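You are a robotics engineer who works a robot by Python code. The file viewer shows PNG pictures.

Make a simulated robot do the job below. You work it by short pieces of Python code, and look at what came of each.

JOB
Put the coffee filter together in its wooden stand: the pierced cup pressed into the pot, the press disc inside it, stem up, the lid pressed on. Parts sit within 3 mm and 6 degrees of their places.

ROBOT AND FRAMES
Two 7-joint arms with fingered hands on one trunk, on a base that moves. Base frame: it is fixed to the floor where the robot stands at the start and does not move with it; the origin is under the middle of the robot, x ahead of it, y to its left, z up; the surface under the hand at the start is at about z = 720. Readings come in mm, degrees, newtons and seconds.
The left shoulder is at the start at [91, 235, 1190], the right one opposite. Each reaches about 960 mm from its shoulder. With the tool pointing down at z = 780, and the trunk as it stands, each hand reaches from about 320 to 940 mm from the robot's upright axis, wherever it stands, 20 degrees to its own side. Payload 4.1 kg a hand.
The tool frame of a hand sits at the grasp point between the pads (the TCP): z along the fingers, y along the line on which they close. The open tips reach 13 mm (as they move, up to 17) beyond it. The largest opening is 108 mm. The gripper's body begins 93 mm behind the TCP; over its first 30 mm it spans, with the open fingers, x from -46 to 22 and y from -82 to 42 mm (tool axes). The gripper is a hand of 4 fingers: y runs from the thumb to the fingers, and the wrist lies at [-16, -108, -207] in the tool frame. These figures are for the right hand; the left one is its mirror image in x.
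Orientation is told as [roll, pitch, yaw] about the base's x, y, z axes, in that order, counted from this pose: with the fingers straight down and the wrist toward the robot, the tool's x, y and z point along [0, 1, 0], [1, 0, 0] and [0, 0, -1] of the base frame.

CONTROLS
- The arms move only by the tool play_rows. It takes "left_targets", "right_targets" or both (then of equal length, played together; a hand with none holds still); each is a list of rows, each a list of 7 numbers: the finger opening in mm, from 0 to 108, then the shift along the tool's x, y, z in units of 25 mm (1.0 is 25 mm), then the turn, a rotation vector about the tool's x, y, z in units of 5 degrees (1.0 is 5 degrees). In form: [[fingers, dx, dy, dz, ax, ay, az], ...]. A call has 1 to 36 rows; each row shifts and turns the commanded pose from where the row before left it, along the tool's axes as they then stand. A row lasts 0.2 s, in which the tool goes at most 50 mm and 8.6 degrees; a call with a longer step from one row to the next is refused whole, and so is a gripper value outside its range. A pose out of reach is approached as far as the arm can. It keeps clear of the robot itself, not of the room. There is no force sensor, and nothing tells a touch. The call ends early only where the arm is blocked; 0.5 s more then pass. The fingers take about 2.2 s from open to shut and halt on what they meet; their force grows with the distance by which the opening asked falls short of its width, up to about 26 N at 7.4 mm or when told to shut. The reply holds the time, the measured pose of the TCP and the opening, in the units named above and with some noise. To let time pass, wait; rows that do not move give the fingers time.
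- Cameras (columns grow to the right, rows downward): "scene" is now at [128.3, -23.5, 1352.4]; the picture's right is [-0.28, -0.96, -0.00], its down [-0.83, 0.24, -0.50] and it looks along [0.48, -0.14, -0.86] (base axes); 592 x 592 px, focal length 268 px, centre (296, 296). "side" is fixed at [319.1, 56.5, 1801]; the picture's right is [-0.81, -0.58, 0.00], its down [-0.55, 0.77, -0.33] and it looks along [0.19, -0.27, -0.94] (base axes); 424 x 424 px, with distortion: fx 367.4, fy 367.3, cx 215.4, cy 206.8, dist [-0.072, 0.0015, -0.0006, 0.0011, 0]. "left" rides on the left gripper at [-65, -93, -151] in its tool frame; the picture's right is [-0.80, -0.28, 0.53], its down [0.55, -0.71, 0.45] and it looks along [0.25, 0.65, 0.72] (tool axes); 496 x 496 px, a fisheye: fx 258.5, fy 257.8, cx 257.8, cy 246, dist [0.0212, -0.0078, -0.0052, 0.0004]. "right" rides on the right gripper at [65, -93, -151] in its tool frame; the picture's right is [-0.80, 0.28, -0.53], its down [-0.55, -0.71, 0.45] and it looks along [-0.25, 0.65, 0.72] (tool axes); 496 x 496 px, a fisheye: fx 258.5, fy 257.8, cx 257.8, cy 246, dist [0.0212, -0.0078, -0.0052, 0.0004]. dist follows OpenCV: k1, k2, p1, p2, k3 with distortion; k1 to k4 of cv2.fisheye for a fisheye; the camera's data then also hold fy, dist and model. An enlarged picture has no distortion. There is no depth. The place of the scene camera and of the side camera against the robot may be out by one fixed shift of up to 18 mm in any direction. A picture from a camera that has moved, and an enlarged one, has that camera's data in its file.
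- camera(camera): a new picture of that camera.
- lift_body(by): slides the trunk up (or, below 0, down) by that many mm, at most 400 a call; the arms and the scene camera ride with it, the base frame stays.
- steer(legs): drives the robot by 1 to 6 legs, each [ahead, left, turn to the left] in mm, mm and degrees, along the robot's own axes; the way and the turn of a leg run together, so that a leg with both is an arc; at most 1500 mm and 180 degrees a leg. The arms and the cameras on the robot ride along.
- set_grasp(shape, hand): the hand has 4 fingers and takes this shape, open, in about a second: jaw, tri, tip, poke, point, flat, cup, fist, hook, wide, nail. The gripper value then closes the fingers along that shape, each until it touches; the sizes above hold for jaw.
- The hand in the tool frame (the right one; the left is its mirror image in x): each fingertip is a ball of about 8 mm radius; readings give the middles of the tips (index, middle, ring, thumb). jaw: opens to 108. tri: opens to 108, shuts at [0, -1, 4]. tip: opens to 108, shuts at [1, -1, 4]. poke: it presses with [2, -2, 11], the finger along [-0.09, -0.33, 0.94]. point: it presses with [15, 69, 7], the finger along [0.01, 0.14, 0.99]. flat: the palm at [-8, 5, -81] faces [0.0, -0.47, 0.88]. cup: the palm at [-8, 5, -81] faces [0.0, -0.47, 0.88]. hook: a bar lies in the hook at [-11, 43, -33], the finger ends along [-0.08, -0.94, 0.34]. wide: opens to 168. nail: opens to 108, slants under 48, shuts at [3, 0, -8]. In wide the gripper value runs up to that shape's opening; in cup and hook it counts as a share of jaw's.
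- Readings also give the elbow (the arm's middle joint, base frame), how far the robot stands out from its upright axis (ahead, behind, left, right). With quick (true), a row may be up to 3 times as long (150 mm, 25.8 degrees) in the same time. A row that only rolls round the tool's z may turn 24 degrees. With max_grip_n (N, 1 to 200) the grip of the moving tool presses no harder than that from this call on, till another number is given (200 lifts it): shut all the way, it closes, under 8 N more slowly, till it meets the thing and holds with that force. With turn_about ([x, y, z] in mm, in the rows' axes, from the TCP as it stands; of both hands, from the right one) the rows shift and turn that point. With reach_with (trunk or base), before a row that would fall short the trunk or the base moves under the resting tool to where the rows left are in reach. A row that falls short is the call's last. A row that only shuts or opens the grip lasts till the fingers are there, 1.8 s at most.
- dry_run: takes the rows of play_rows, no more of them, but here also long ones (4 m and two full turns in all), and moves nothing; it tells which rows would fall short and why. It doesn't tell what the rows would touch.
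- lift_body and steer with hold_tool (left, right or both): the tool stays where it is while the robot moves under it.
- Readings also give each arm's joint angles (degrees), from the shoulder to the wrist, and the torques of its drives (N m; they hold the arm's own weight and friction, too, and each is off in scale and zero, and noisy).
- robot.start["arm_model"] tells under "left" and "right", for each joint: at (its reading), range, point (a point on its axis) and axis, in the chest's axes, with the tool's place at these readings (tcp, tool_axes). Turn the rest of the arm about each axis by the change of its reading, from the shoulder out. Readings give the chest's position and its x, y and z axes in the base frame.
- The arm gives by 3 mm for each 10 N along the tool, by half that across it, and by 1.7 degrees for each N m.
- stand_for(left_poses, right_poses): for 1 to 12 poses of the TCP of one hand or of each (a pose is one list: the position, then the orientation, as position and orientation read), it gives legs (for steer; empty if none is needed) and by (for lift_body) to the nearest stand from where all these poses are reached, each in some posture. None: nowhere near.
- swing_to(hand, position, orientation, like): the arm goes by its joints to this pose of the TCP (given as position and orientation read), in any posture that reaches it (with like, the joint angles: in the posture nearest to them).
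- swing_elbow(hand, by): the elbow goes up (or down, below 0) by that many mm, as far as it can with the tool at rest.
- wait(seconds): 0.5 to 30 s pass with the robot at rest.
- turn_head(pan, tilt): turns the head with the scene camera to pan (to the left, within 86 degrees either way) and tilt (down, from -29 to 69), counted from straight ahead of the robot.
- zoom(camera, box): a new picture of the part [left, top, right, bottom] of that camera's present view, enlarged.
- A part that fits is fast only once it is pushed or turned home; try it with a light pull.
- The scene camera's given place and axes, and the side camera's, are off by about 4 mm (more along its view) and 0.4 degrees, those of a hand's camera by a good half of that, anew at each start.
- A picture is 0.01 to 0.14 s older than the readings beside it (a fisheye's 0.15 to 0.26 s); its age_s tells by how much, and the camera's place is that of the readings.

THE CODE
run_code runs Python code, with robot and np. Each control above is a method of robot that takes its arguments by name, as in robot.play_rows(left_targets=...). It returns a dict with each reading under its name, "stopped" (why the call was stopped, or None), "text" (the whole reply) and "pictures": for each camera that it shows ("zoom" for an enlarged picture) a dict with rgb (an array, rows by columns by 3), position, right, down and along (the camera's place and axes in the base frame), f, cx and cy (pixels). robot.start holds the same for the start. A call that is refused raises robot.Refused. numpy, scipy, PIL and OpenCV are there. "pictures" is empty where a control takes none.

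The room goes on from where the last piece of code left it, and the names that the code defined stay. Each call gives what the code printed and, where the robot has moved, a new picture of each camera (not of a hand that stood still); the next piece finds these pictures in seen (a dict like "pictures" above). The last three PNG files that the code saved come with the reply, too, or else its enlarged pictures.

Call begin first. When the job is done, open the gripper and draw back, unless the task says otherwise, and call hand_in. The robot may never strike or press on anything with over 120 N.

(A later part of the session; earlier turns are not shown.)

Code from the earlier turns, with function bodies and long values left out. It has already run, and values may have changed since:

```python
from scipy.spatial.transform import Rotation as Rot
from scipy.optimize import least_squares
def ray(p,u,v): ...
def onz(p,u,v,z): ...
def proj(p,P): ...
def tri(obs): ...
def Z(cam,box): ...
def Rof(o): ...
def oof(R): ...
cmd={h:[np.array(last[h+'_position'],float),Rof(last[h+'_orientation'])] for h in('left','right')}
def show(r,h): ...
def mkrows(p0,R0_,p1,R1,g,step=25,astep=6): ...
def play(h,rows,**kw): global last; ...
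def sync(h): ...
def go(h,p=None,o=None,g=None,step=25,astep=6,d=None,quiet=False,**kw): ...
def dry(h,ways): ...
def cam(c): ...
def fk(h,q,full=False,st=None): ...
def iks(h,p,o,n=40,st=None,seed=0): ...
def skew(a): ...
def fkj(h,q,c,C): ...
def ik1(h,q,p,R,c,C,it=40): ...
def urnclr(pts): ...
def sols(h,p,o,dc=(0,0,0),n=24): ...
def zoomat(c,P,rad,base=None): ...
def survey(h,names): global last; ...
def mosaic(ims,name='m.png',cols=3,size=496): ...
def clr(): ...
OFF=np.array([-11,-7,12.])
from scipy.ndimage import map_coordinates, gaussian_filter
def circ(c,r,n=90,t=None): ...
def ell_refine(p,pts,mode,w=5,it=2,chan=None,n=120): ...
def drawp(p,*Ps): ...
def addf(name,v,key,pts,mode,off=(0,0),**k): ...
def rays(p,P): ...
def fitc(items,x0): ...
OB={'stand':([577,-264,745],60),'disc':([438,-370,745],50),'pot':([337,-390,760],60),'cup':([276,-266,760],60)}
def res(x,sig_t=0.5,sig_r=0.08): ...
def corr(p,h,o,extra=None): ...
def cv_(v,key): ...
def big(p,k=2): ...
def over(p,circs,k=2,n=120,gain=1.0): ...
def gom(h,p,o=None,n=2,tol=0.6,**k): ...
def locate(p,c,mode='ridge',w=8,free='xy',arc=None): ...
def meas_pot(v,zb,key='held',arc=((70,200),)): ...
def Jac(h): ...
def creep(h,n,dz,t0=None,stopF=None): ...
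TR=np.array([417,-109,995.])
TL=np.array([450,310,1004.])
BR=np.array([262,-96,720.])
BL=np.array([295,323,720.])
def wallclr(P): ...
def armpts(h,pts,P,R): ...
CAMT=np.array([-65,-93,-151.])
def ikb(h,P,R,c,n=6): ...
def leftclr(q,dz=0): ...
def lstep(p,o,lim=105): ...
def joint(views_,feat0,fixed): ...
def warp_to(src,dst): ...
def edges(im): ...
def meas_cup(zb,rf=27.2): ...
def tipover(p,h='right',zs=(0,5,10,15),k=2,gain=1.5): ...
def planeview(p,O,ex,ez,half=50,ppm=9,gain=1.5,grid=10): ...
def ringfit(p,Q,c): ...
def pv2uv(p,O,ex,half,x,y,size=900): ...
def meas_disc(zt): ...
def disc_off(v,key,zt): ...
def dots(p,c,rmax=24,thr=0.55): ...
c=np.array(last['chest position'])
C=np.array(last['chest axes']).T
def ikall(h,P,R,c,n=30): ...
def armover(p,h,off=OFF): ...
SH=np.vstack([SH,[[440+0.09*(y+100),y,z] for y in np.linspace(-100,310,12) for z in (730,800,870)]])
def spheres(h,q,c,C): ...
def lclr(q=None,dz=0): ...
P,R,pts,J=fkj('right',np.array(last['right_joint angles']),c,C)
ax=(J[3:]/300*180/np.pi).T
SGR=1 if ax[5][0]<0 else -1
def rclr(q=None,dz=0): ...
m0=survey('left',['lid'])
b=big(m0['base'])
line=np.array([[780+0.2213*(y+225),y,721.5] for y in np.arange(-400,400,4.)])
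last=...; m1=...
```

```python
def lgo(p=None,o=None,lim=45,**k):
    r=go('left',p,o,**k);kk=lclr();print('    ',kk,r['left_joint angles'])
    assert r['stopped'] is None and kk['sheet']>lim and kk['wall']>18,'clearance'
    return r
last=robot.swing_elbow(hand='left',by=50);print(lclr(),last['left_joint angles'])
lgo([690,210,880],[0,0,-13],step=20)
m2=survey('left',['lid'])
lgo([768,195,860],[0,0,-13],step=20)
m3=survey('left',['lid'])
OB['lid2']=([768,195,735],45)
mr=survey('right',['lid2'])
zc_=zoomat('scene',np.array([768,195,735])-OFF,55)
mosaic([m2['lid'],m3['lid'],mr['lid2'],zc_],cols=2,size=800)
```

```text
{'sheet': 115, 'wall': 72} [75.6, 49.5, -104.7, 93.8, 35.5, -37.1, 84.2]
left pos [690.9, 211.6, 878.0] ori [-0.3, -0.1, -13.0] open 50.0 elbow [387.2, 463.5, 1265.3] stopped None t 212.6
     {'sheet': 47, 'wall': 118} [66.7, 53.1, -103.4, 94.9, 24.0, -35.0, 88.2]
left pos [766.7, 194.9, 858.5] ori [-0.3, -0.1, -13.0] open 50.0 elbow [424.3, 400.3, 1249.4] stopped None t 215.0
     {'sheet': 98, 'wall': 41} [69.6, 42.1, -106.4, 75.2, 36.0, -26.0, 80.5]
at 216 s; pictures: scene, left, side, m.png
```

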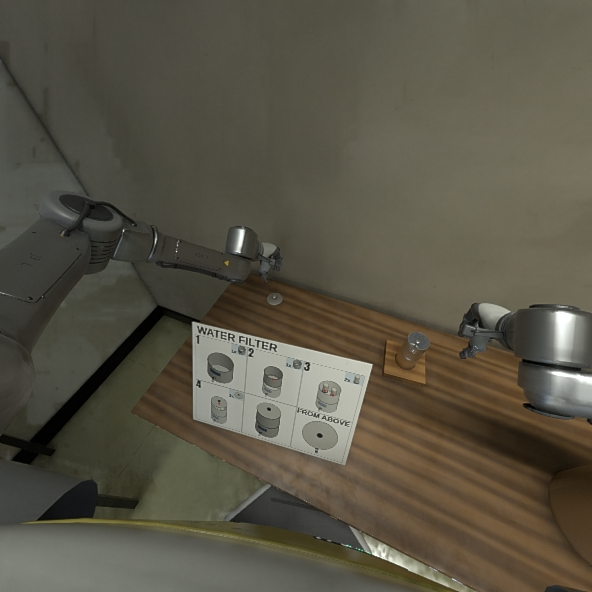

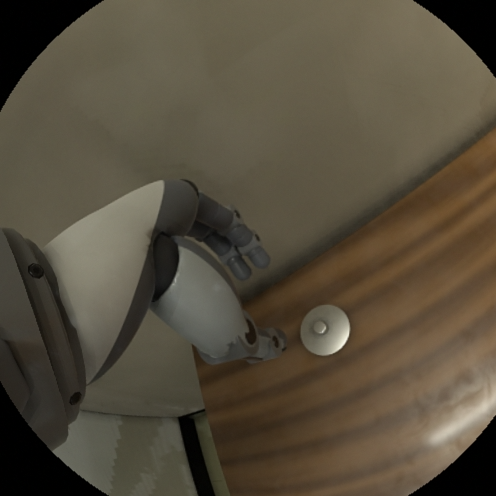

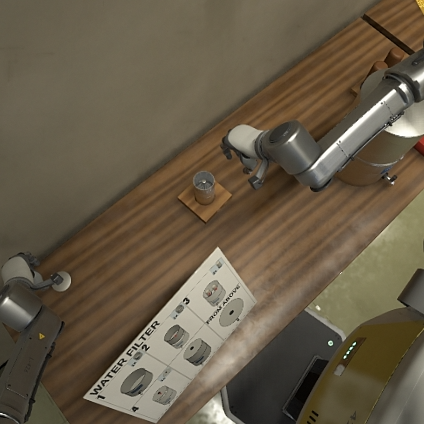

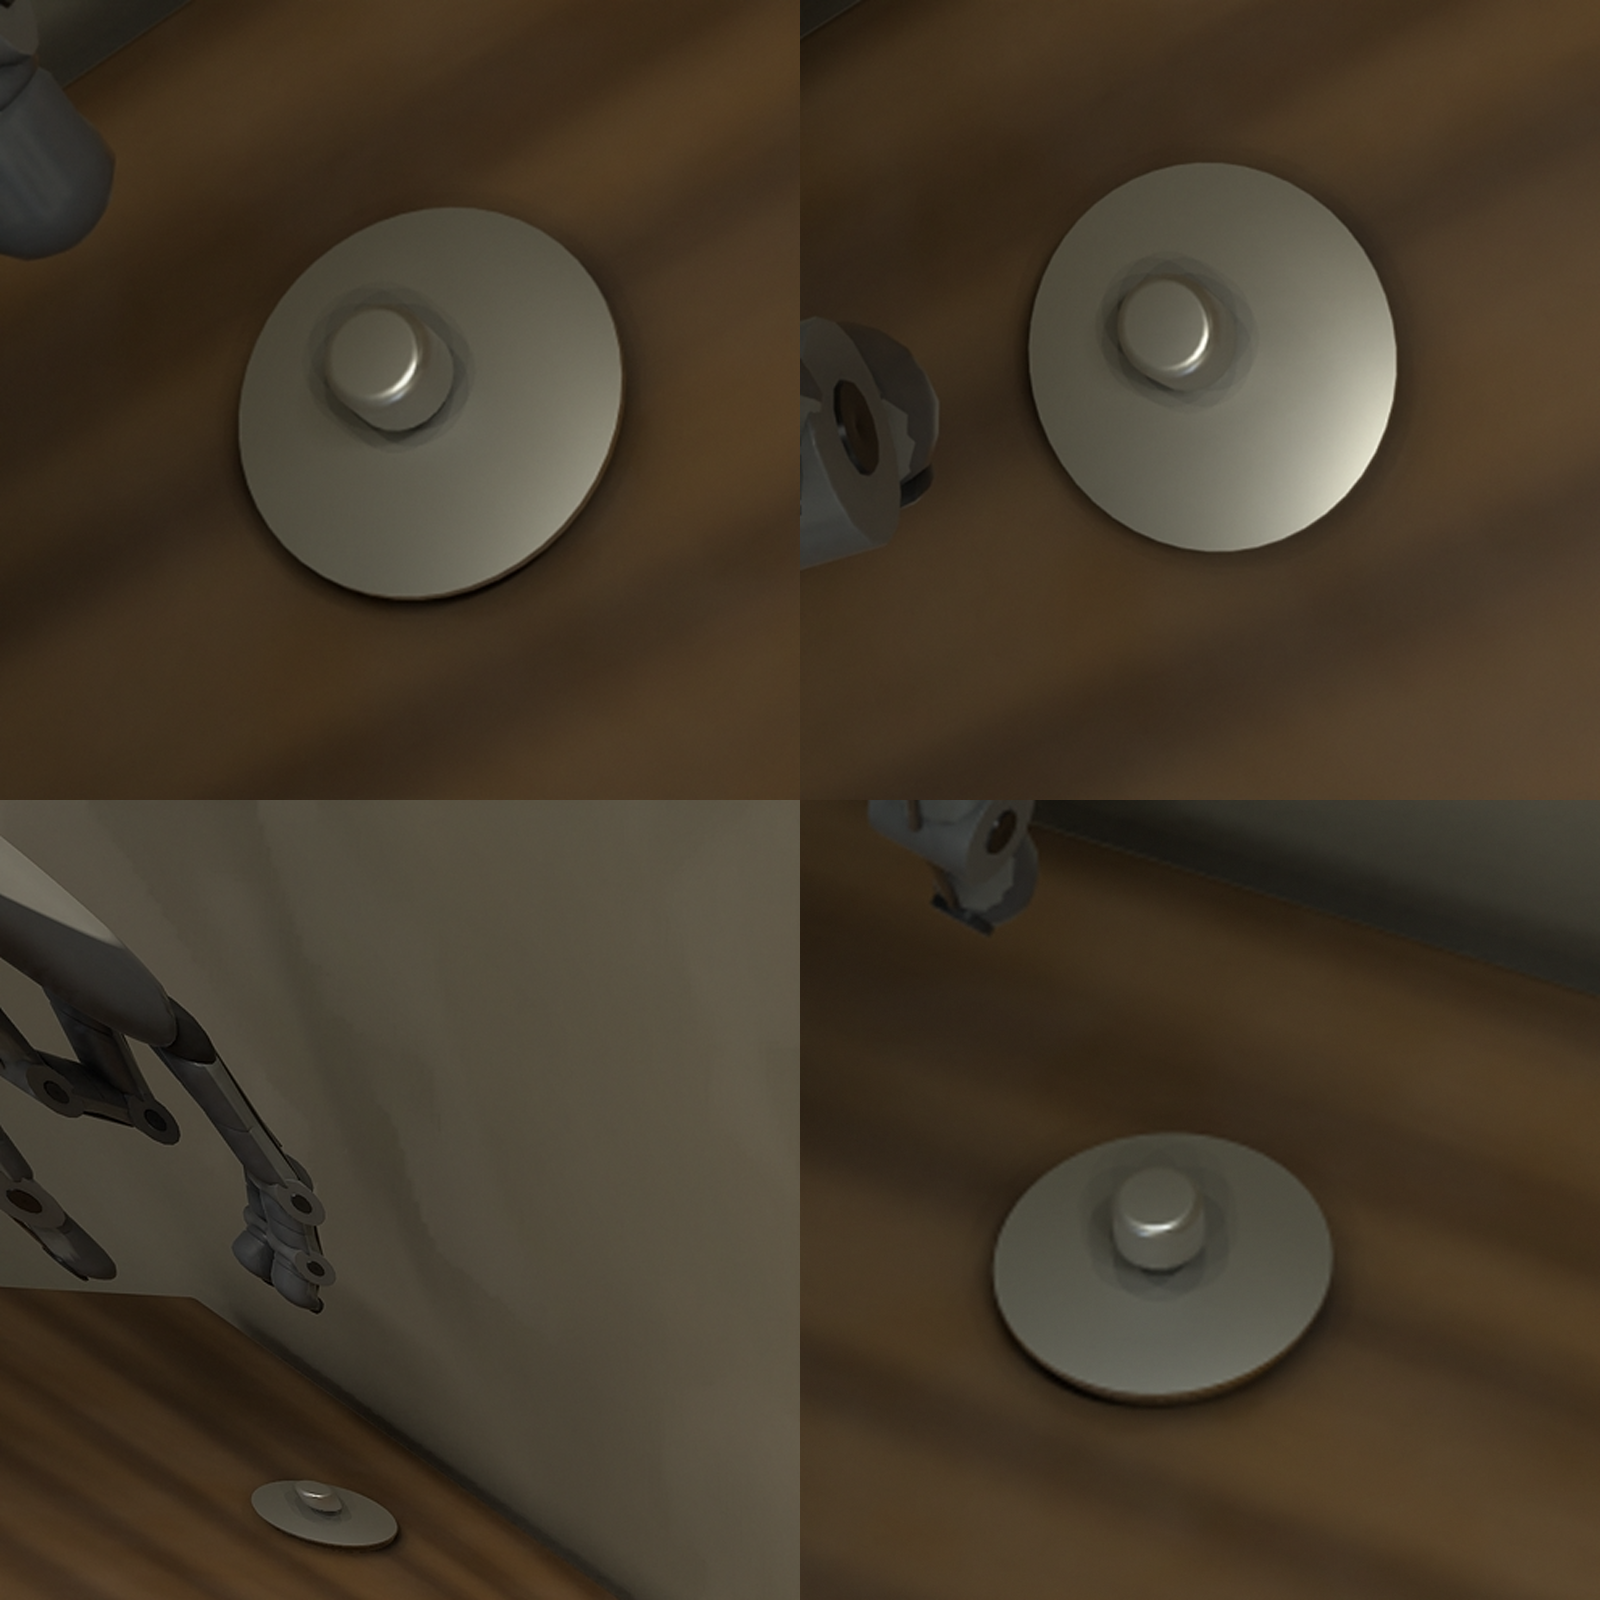

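```python
k=496/800
vs=[]
for v,key,pts in [(m0,'lid',np.array([(1497,215),(1715,470),(1508,711),(1285,450),(1345,285),(1660,635)])-[992,0]),(m1,'lid',np.array([(260,107),(376,235),(266,352),(152,228),(183,142),(346,316)])*2),
   (m2,'lid',np.array([(455,207),(622,375),(415,597),(239,425),(305,268),(560,530)])*992/800),(m3,'lid',(np.array([(1208,162),(1396,360),(1218,551),(1029,352),(1080,220),(1345,495)])-[800,0])*992/800)]:
    p=cv_(v,key);Q=ell_refine(p,pts/2,'in_bright',w=6);vs.append((p,{'rim':Q}))
p=cv_(mr,'lid2');Q=ell_refine(p,(np.array([(252,1498),(297,1480),(397,1527),(355,1547),(290,1535),(360,1495)])-[0,800])*k,'in_bright',w=3)
print(joint(vs,{'rim':[768,195,730,30]},{}))
vs.append((p,{'rim':Q}))
f,t,sd=joint(vs,{'rim':[768,195,730,30]},{});print(f,t,sd);LID=f['rim']
sh=lambda i:dict(vs[i][0],position=vs[i][0]['position']+t[i])
print('knob top',tri([(sh(0),(1437-992)/2,438/2),(sh(1),232,211),(sh(2),372*k,352*k),(sh(3),(1162-800)*k,322*k),(sh(4),313*k,(1488-800)*k)]))
e1=np.array([np.cos(np.radians(-40)),np.sin(np.radians(-40)),0])
d=LID[:3]-vs[4][0]['position'];exr=np.array([d[1],-d[0],0]);exr/=np.linalg.norm(exr)
d=LID[:3]-vs[2][0]['position'];exl=np.array([d[1],-d[0],0]);exl/=np.linalg.norm(exl)
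mosaic([planeview(sh(4),LID[:3],exr,np.array([0,0,1.]),half=40,ppm=10,gain=2),planeview(sh(2),LID[:3],exl,np.array([0,0,1.]),half=40,ppm=10,gain=2)],cols=2,size=800)
```

```text
({'rim': array([766.2 , 191.11, 729.19,  29.52])}, array([[-0.33, -1.88, -0.16],
       [ 0.47,  1.18,  0.04],
       [ 0.45, -0.84,  0.2 ],
       [-0.6 ,  1.28, -0.07]]), np.float64(0.06000775340451733))
{'rim': array([766.06, 191.27, 728.44,  29.56])} [[-0.74 -1.84 -0.22]
 [ 0.11  1.24 -0.16]
 [ 0.03 -0.71 -0.09]
 [-0.91  1.38 -0.39]
 [ 2.63 -0.16  1.02]] 0.11432569214012046
knob top (array([766.21, 191.52, 745.38]), [0.2, 0.1, 0.2, 0.3, 0.3])
at 216 s; pictures: m.png
```

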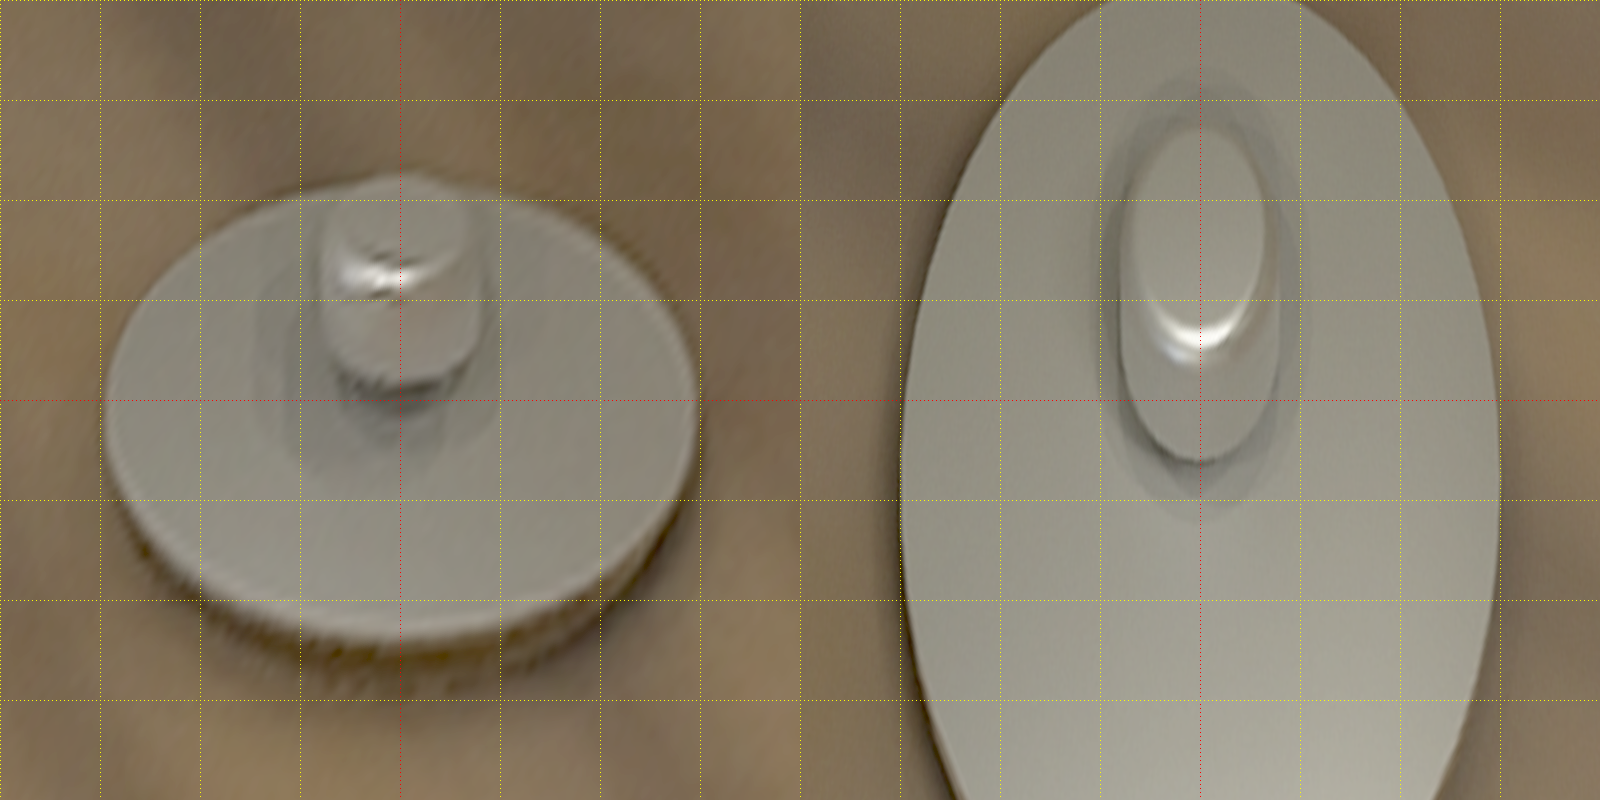

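```python
lgo([766.3,191.3,820],step=14,g=36)
last=robot.swing_elbow(hand='left',by=25);print(lclr(),last['left_joint angles'])
lgo([766.3,191.3,790],step=10)
lgo([766.3,191.3,765],step=10,lim=40)
OB['lid']=([766,191.3,740],45)
m4=survey('left',['lid']);print(last['left_fingertips'])
c_,e,Q=locate(cv_(m4,'lid'),LID,'in_bright',w=12);print(c_,e,m4['p'],cmd['left'][0])
b=cam('right');uv=proj(corr(b,'right',last['right_orientation']),[766,191.3,745])[0];print(uv)
zr=Z('right',[0,uv[1]-28,56,uv[1]+28])
mosaic([tipover(cv_(m4,'lid'),'left',zs=()),zr],cols=2,size=900)
```

```text
left pos [765.5, 192.5, 818.2] ori [-0.2, 0.0, -13.0] open 34.5 elbow [422.1, 383.1, 1217.8] stopped None t 217.1
     {'sheet': 74, 'wall': 42} [65.6, 38.3, -105.9, 68.7, 33.1, -23.6, 81.5]
{'sheet': 86, 'wall': 40} [70.5, 37.3, -116.8, 67.7, 27.8, -18.6, 95.4]
left pos [767.1, 194.6, 788.8] ori [-0.3, 0.0, -13.0] open 34.3 elbow [429.0, 366.7, 1211.9] stopped None t 218.9
     {'sheet': 67, 'wall': 41} [66.7, 34.6, -115.3, 61.9, 27.1, -16.7, 94.1]
left pos [765.6, 193.2, 763.2] ori [-0.3, -0.1, -13.0] open 34.3 elbow [423.5, 355.4, 1182.9] stopped None t 220.0
     {'sheet': 50, 'wall': 42} [63.5, 31.8, -114.0, 56.3, 26.6, -14.9, 93.0]
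[[-8.8, 25.8, 3.8], [9.4, 26.1, 4.2], [27.2, -8.6, -59.8], [2.5, -26.5, 2.8]]
[764.22 190.15 728.44  29.56] (0.13, 100) [766.  193.2 763. ] [766.3 191.3 765. ]
[ 17.03 121.59]
at 220 s; pictures: scene, left, side, m.png
```

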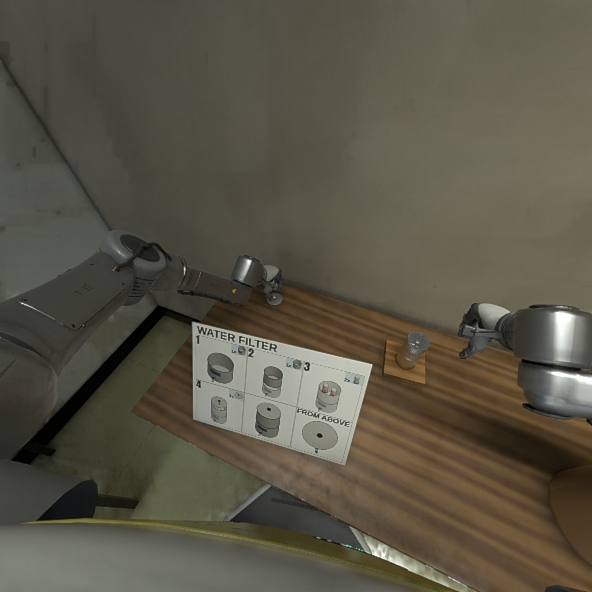

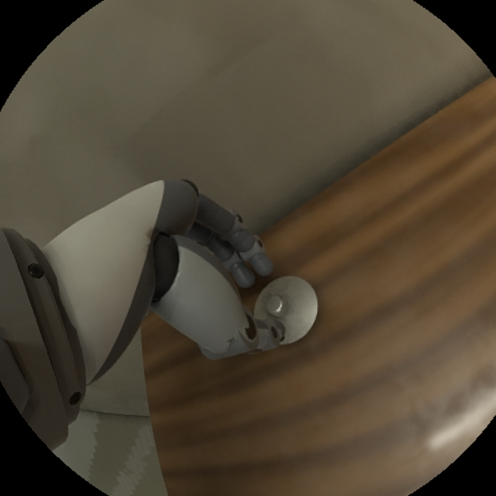

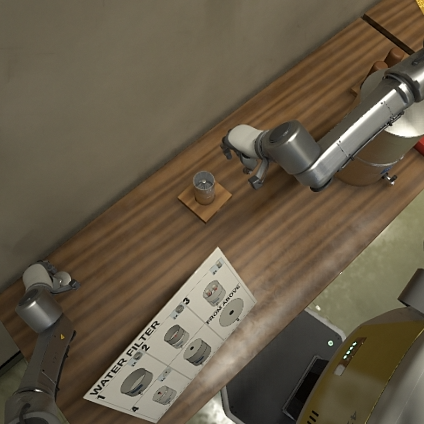

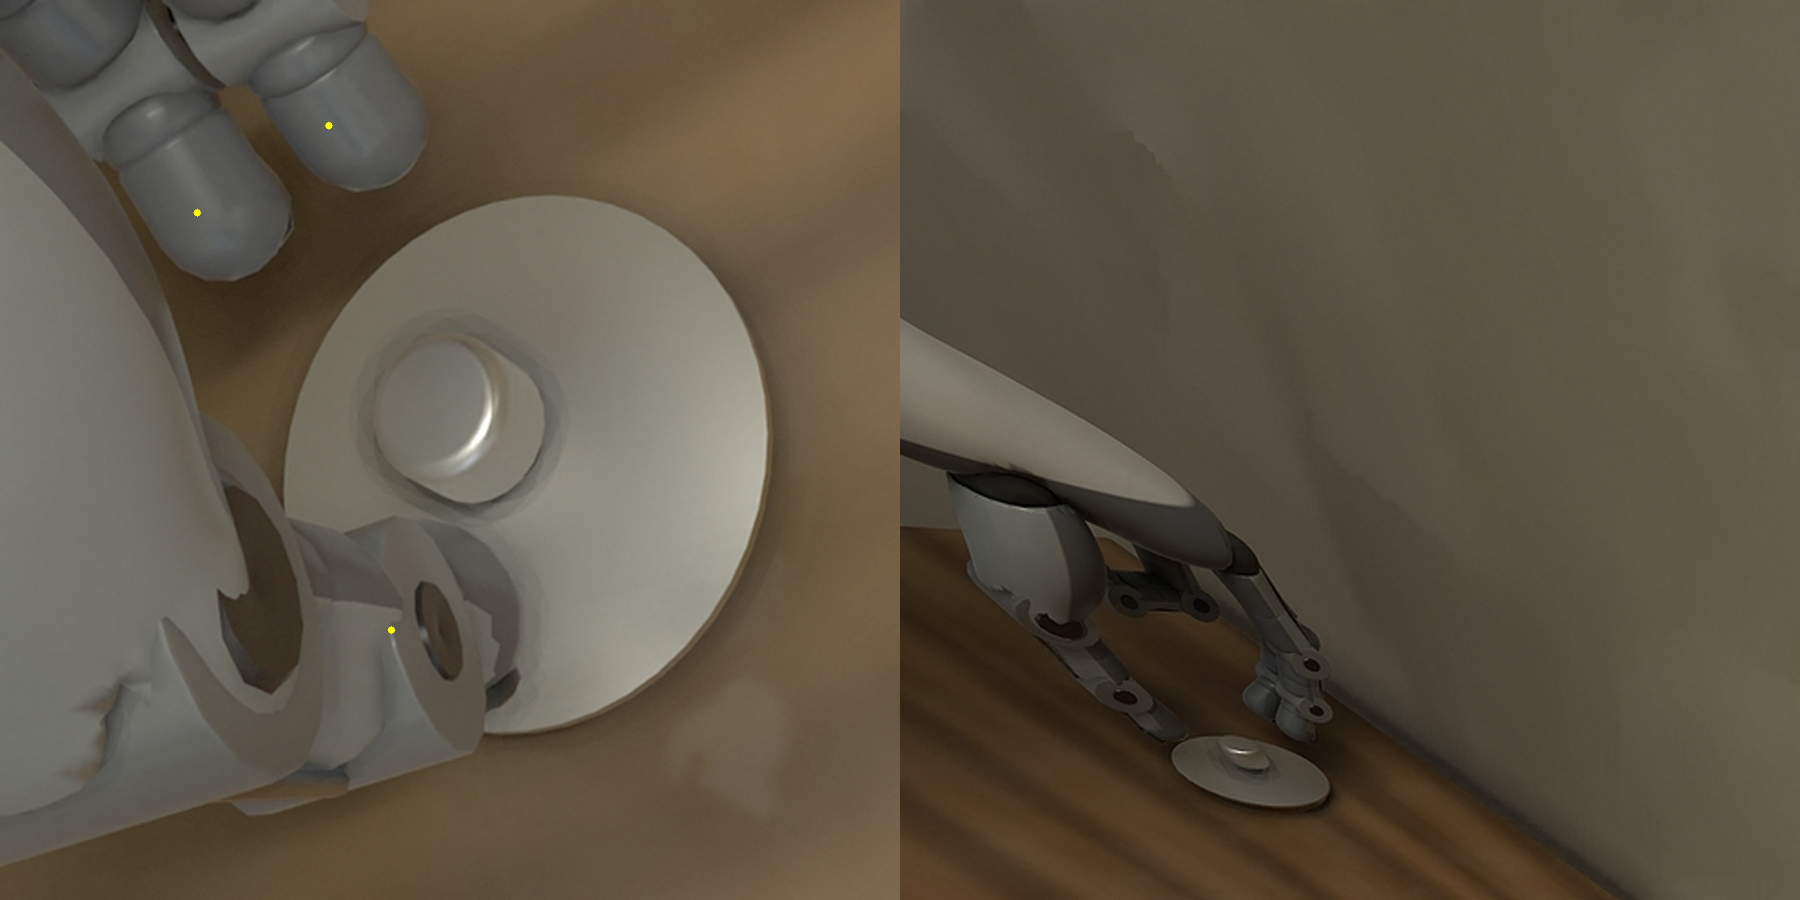

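```python
def toolcam(v,key,tc):
    Rt=Rof(v['o']);p=dict(v[key]);p['position']=np.array(tc,float)
    for k_ in('right','down','along'): p[k_]=Rt.T@np.array(v[key][k_])
    return p
k=496/900;tips=np.array(last['left_fingertips'])
def f_(tc):
    uv=proj(toolcam(m4,'lid',tc),tips[:2]);return np.r_[(uv-np.array([[358,120],[221,209]])*k).ravel()/3,(tc-CAMT)/2]
so=least_squares(f_,CAMT);TCL=so.x;print(TCL,so.fun)
def lid_in_tool(v,key,guess,arc=None):
    p=cv_(v,key);c_,e,Q=locate(p,guess,'in_bright',w=12,arc=arc);c2_,e2,Q=locate(p,c_,'in_bright',free='xyz',w=4,arc=arc)
    Rt=Rof(v['o']);return Rt.T@(c2_[:3]-p['position'])+TCL,c2_,e2,Q
lt_,c2_,e2,Q=lid_in_tool(m4,'lid',LID);print('lid rim in tool',lt_,c2_,e2)
last=robot.swing_elbow(hand='left',by=20);show(last,'left');print(lclr(),last['left_joint angles'])
m5=survey('left',['lid'])
lt_,c2_,e2,Q=lid_in_tool(m5,'lid',LID);print('lid rim in tool',lt_,c2_,e2,last['left_fingertips'])
```

```text
[ -64.2   -92.94 -151.09] [-0.42  0.15  0.33 -0.1   0.4   0.03 -0.04]
lid rim in tool [-0.51 -0.05 34.29] [764.91 190.26 727.27  29.56] (0.07, 99)
left pos [764.8, 191.7, 763.0] ori [-0.1, -0.1, -13.1] open 34.3 elbow [438.2, 336.0, 1204.2] stopped None t 221.5
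{'sheet': 69, 'wall': 42} [68.2, 29.8, -128.0, 52.4, 9.3, -8.3, 122.3]
lid rim in tool [ 0.93  0.48 33.79] [765.28 192.84 729.11  29.56] (0.11, 101) [[-8.8, 25.8, 3.8], [9.4, 26.1, 4.2], [27.2, -8.6, -59.8], [2.5, -26.5, 2.8]]
at 222 s; pictures: scene, side, 487_zoom.png
```

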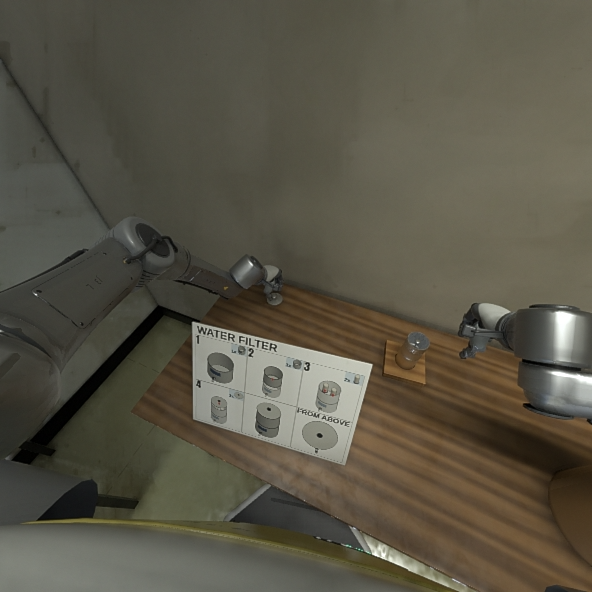

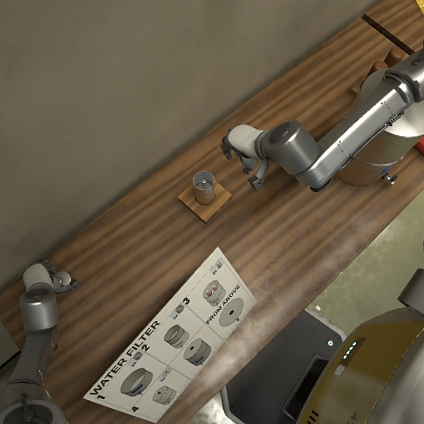

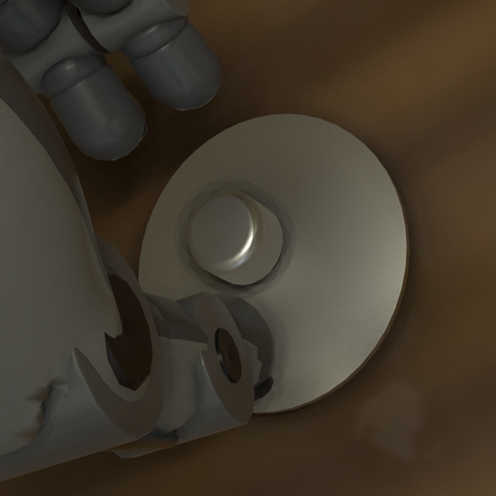

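```python
Rl=cmd['left'][1]
lgo(d=Rl@np.array([0.6,-1.3,0])+[0,0,-11],step=6,g=27,lim=40)
m6=survey('left',['lid'])
lt_,c2_,e2,Q=lid_in_tool(m6,'lid',LID);print('lid rim in tool',lt_,c2_,e2,last['left_fingertips'])
t0l=np.mean([robot.wait(seconds=0.5)['left_joint torques'] for _ in range(3)],0)
dzz=np.clip(lt_[2]-16.0,4,9)
go('left',d=Rl@np.array([np.clip(lt_[0]-0.3,-1.5,1.5),np.clip(lt_[1]-1.8,-1.5,1.5),0]),quiet=True)
creep('left',3,-dzz/3,t0=t0l,stopF=4);print(lclr())
m7=survey('left',['lid'])
lt_,c2_,e2,Q=lid_in_tool(m7,'lid',LID);print('lid rim in tool',lt_,c2_,e2,last['left_fingertips'])
zr=Z('right',[0,uv[1]-22,44,uv[1]+22])
mosaic([drawp(big(m7['lid']),Q*2+.5),zr],cols=2,size=900)
```

```text
left pos [766.0, 192.6, 751.4] ori [-0.1, -0.1, -13.1] open 25.3 elbow [431.3, 335.9, 1190.0] stopped None t 223.4
     {'sheet': 62, 'wall': 42} [66.6, 28.7, -127.2, 49.6, 9.6, -7.3, 121.3]
lid rim in tool [-0.09  0.48 23.51] [765.35 191.47 728.59  29.56] (0.05, 80) [[-8.4, 20.6, 5.2], [8.6, 20.6, 4.1], [27.6, -8.0, -60.0], [0.8, -21.1, 2.8]]
cmd z 751.5 [763.7, 191.8, 749.9] [-0.1, 0.0, -13.1] F [ 0.8 -0.1 -1. ] tq [26.17  5.95  5.18 -1.55 -0.01 -0.45  0.09] open 25.3
cmd z 749.0 [763.8, 191.8, 748.0] [-0.1, 0.0, -13.1] F [ 0.9 -0.4 -1.4] tq [25.97  5.78  5.18 -1.51  0.02 -0.41  0.11] open 25.3
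cmd z 746.5 [764.6, 193.5, 745.3] [-0.1, 0.0, -13.1] F [-0.2  0.3 -0.3] tq [26.16  6.13  4.68 -1.46  0.1  -0.38  0.11] open 25.3
{'sheet': 56, 'wall': 43}
lid rim in tool [ 0.22  2.13 16.71] [765.84 192.81 728.49  29.56] (0.07, 63) [[-8.4, 20.6, 5.2], [8.6, 20.6, 4.1], [27.6, -8.0, -60.0], [0.8, -21.1, 2.8]]
at 228 s; pictures: scene, left, side, m.png
```

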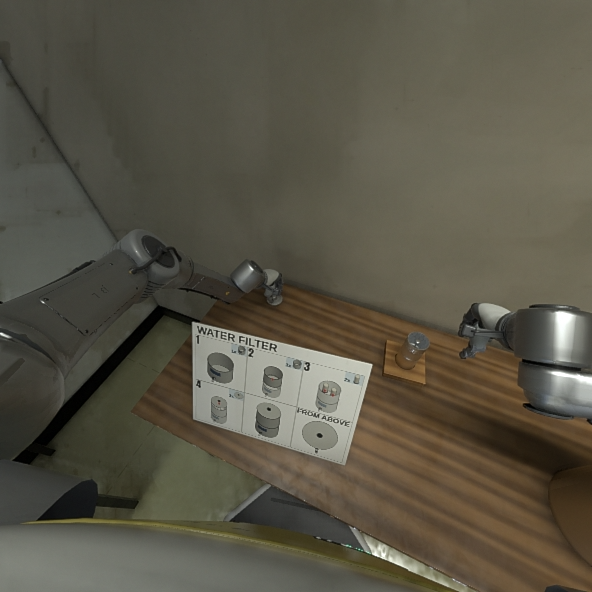

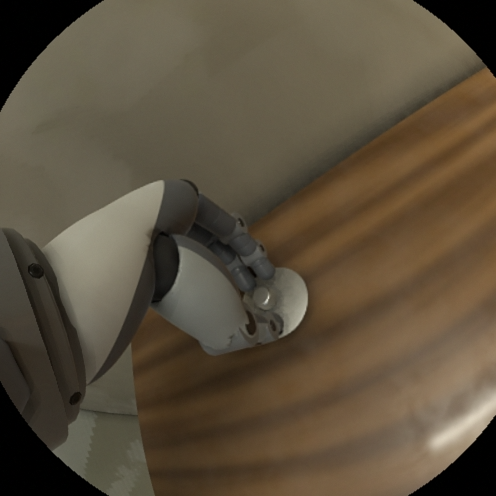

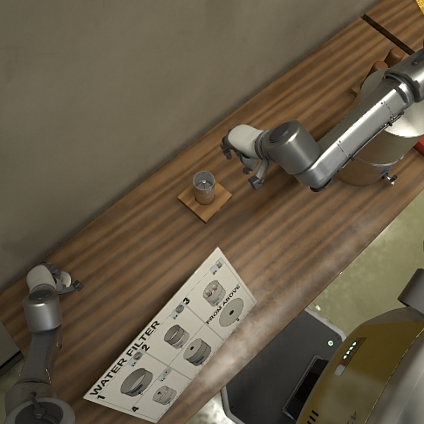

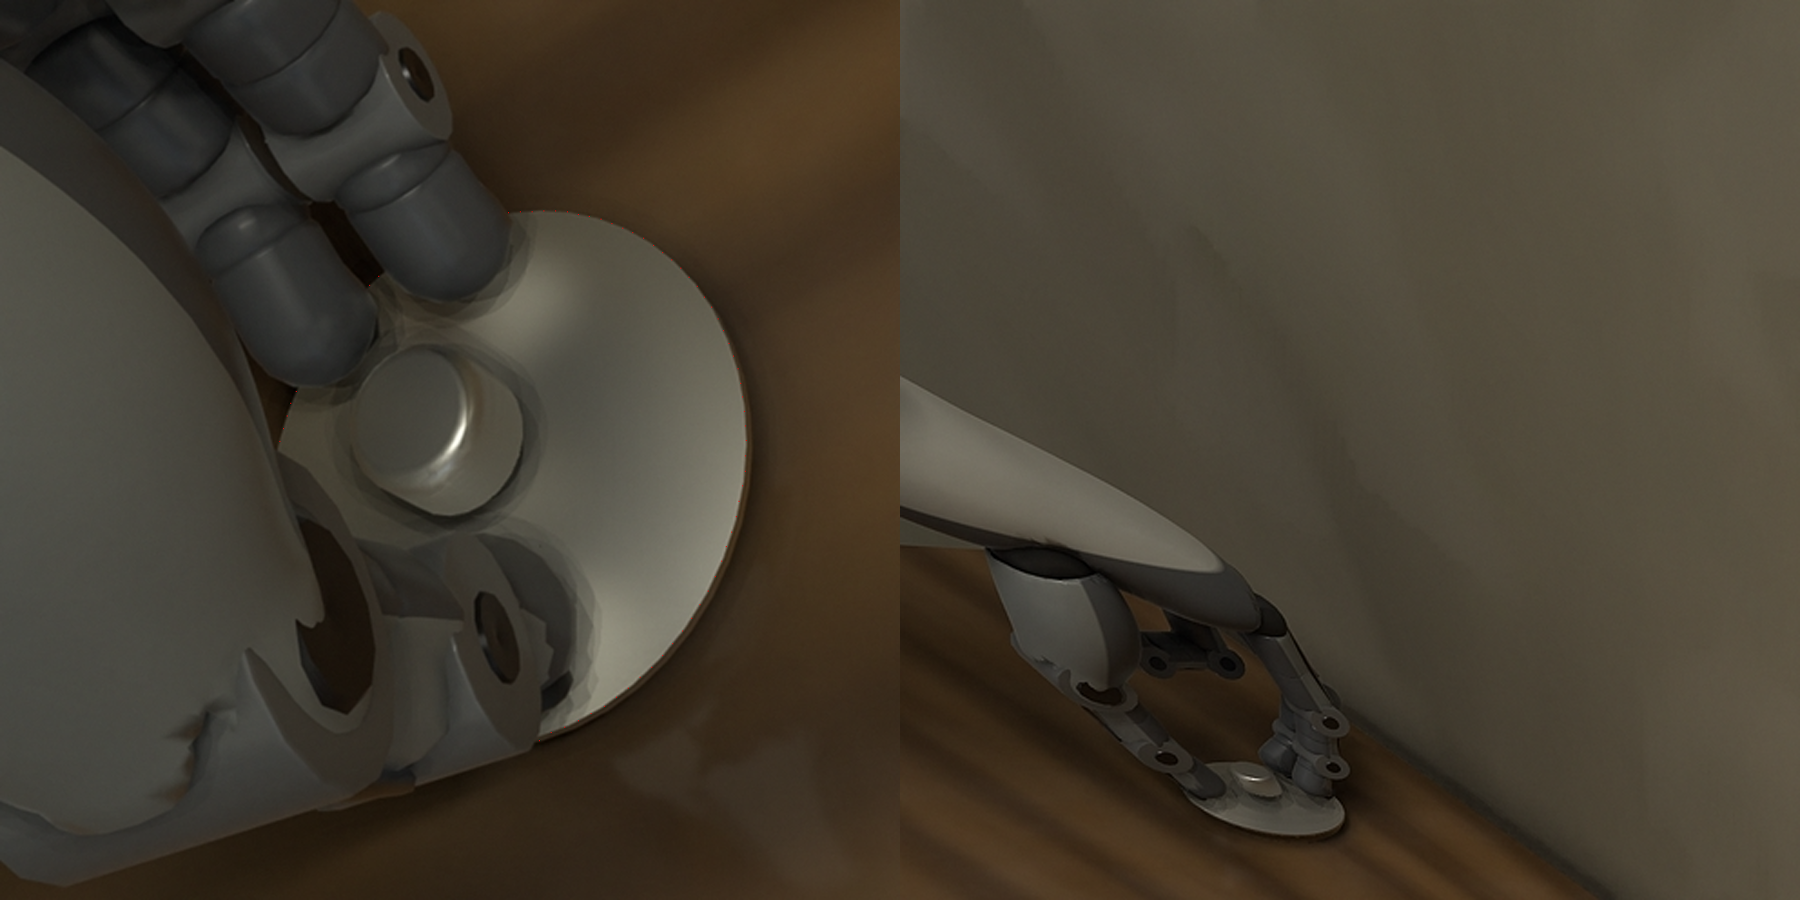

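```python
creep('left',2,-1.1,t0=t0l,stopF=3)
go('left',g=0,max_grip_n=9);last=robot.wait(seconds=0.7);print(last['left_opening'],last['left_fingertips'])
m8=survey('left',['lid'])
lt_,c2_,e2,Q=lid_in_tool(m8,'lid',c2_);print('lid rim in tool',lt_,c2_,e2,last['left_fingertips'])
lg=cmd['left'][0].copy()
lgo(d=[0,0,16],step=4,lim=40)
last=robot.wait(seconds=3)
OB['lid3']=([766,191.3,756],45)
m9=survey('left',['lid3'])
lt9,c9,e9,Q9=lid_in_tool(m9,'lid3',c2_+[0,0,15,0]);print('lid rim in tool',lt9,c9,e9,last['left_opening'],last['left_fingertips'])
zr=Z('right',[0,uv[1]-22,44,uv[1]+22])
mosaic([drawp(big(m8['lid']),Q*2+.5),drawp(big(m9['lid3']),Q9*2+.5),zr],cols=3,size=660)
```

```text
cmd z 745.4 [763.7, 192.8, 743.5] [-0.1, -0.1, -13.1] F [ 0.4 -0.1 -1.4] tq [25.73  5.78  4.77 -1.45  0.1  -0.35  0.12] open 25.3
cmd z 744.3 [763.6, 194.6, 742.3] [-0.1, 0.0, -13.1] F [ 0.9 -0.2 -1.1] tq [26.22  5.93  5.05 -1.59  0.09 -0.44  0.13] open 25.3
left pos [763.5, 194.5, 742.4] ori [-0.1, -0.1, -13.1] open 8.5 elbow [430.3, 328.8, 1180.6] stopped None t 230.7
8.1 [[-10.5, 9.0, 4.1], [9.1, 10.1, 3.6], [27.0, -5.9, -69.8], [0.5, -14.1, 3.3]]
lid rim in tool [ 0.83  1.29 14.44] [766.64 192.53 729.33  29.56] (0.06, 72) [[-10.1, 9.6, 5.0], [8.4, 9.9, 3.8], [26.8, -5.0, -70.6], [0.3, -13.0, 3.0]]
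left pos [763.8, 193.7, 760.3] ori [-0.1, 0.0, -13.0] open 5.8 elbow [432.8, 339.4, 1202.4] stopped None t 233.2
     {'sheet': 67, 'wall': 43} [67.7, 29.7, -127.4, 52.1, 10.1, -8.4, 121.0]
lid rim in tool [ 1.91  0.97 16.41] [765.88 194.02 743.89  29.56] (0.22, 72) 6.5 [[-10.1, 9.6, 5.0], [8.4, 9.9, 3.8], [26.8, -5.0, -70.6], [1.1, -14.2, 3.0]]
at 237 s; pictures: scene, left, side, m.png
```

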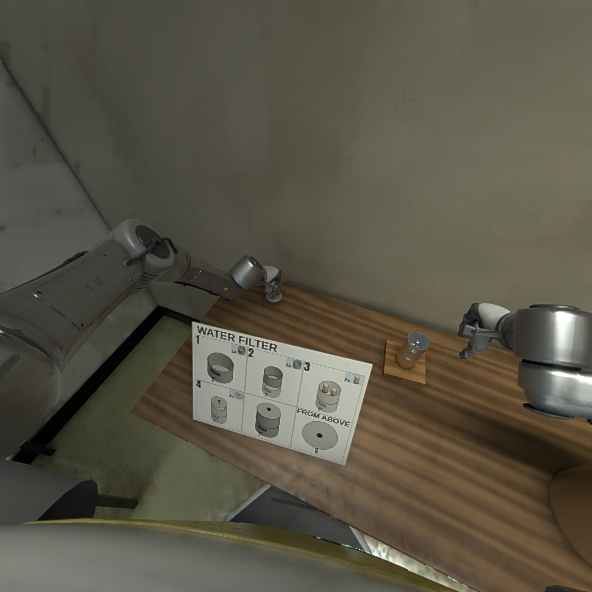

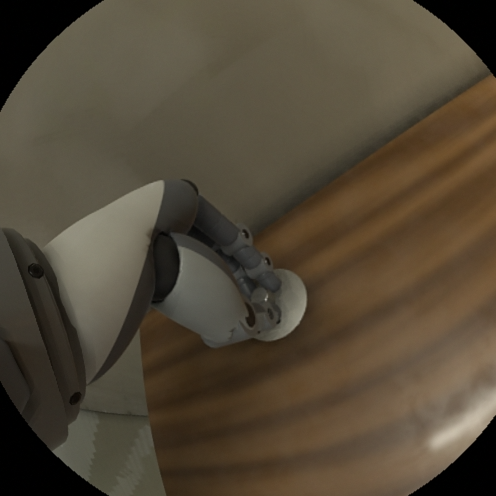

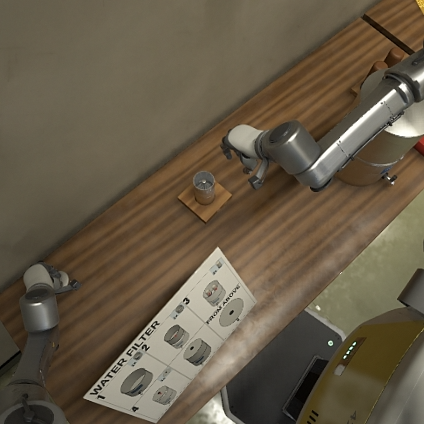

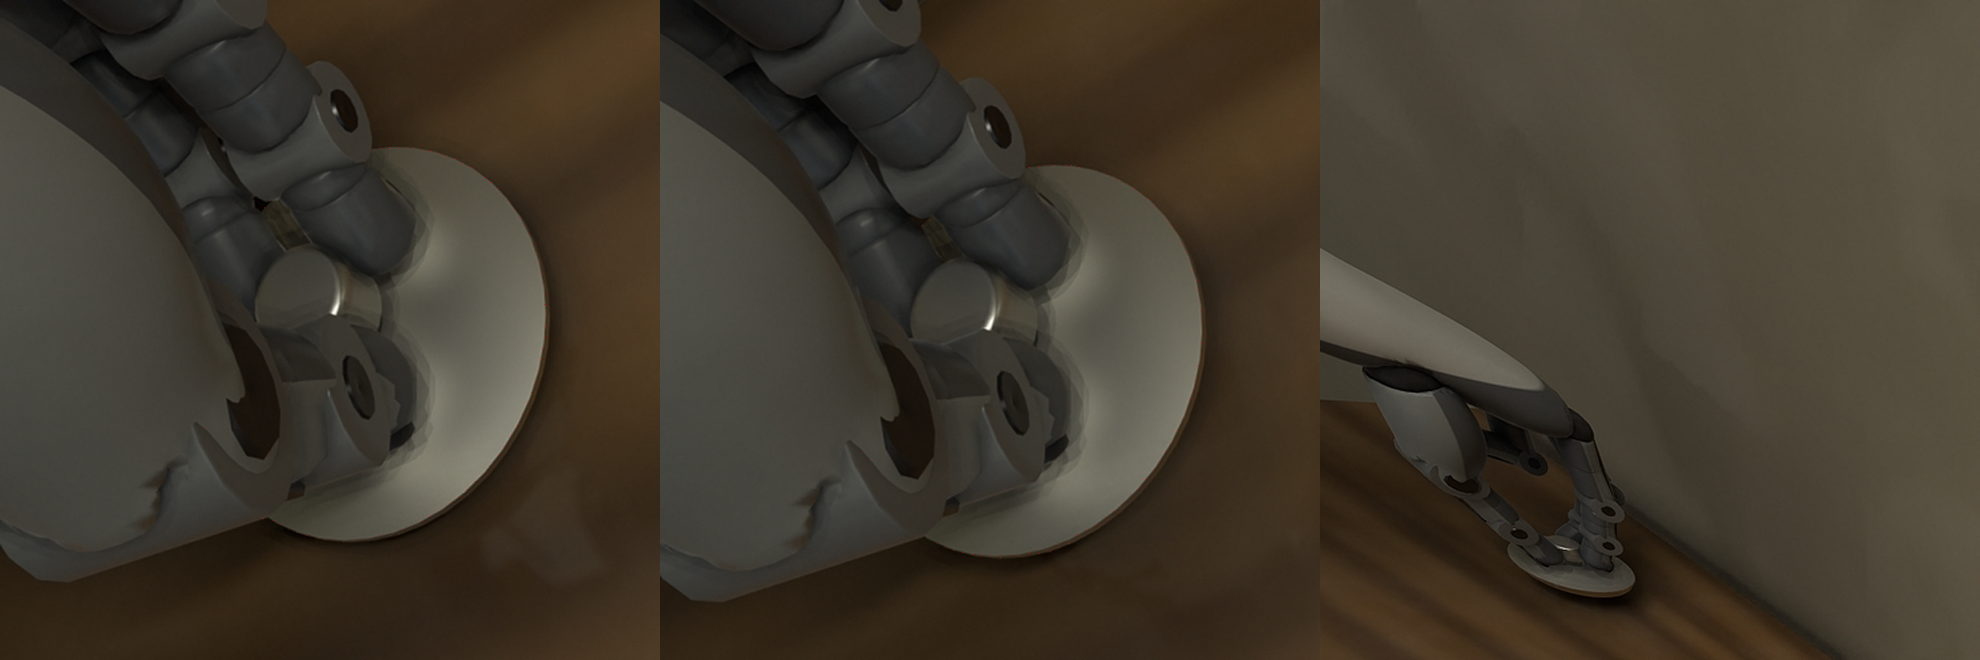

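```python
def cmp2(a,b):
    A=warp_to(a,b);B=b['rgb'];g_=lambda x:255*(x/255.)**(1/1.8)
    return (np.stack([edges(g_(A)),edges(g_(B)),edges(g_(B))],2)*255).astype(np.uint8)
def fit_tilt(items,c0,free_t=False):
    DD=[(np.array(p['position']),rays(p,Q)) for p,Q in items]
    def f(x):
        n=np.array([np.tan(np.radians(x[3])),np.tan(np.radians(x[4])),1]);n/=np.linalg.norm(n);out=[]
        for o,d in DD:
            X=o+d*(((x[:3]-o)@n)/(d@n))[:,None];out.append(np.linalg.norm(X-x[:3],axis=1)-c0[3])
        return np.concatenate(out)
    so=least_squares(f,np.r_[c0[:3],0,0],loss='cauchy',f_scale=0.2);return so.x,round(float(np.std(so.fun)),3)
def rimpts(p,c_,arc):
    g=gaussian_filter(p['rgb'].astype(float)@np.array([-0.3,0.3,1.0]),0.8)
    t=np.radians(np.arange(arc[0],arc[1],1.5));E=proj(p,circ(c_[:3],c_[3],t=t));T=proj(p,circ(c_[:3],c_[3],t=t+0.01))-E
    N=np.stack([T[:,1],-T[:,0]],1);N/=np.linalg.norm(N,axis=1)[:,None];N*=np.sign(((E-proj(p,c_[:3]))*N).sum(1))[:,None]
    s_=np.arange(-7,7.01,0.1);sm=lambda ds:map_coordinates(g,[(E[:,None,:]+(s_+ds)[None,:,None]*N[:,None,:])[...,1],(E[:,None,:]+(s_+ds)[None,:,None]*N[:,None,:])[...,0]],order=3,mode='nearest')
    sc=sm(-1)-sm(1);return E+s_[sc.argmax(1)][:,None]*N
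p8=cv_(m8,'lid');p9=cv_(m9,'lid3')
for p_,c_ in((p8,c2_),(p9,c9)):
    Q_=rimpts(p_,c_,(185,315));print(fit_tilt([(p_,Q_)],c_))
last=robot.wait(seconds=10)
m10=survey('left',['lid3']);print(last['left_opening'],last['left_fingertips'])
mosaic([cmp2(m8['lid'],m9['lid3']),cmp2(m9['lid3'],m10['lid3']),drawp(big(p9),Q_*2+.5)],cols=3,size=660)
```

```text
(array([765.76, 192.45, 730.97,   0.32,  -0.7 ]), 0.022)
(array([764.42, 193.68, 746.73,   1.96,  -1.99]), 0.023)
6.4 [[-10.1, 9.6, 5.0], [8.4, 9.9, 3.8], [26.8, -5.0, -70.6], [-0.3, -12.2, 2.7]]
at 247 s; pictures: scene, side, m.png
```

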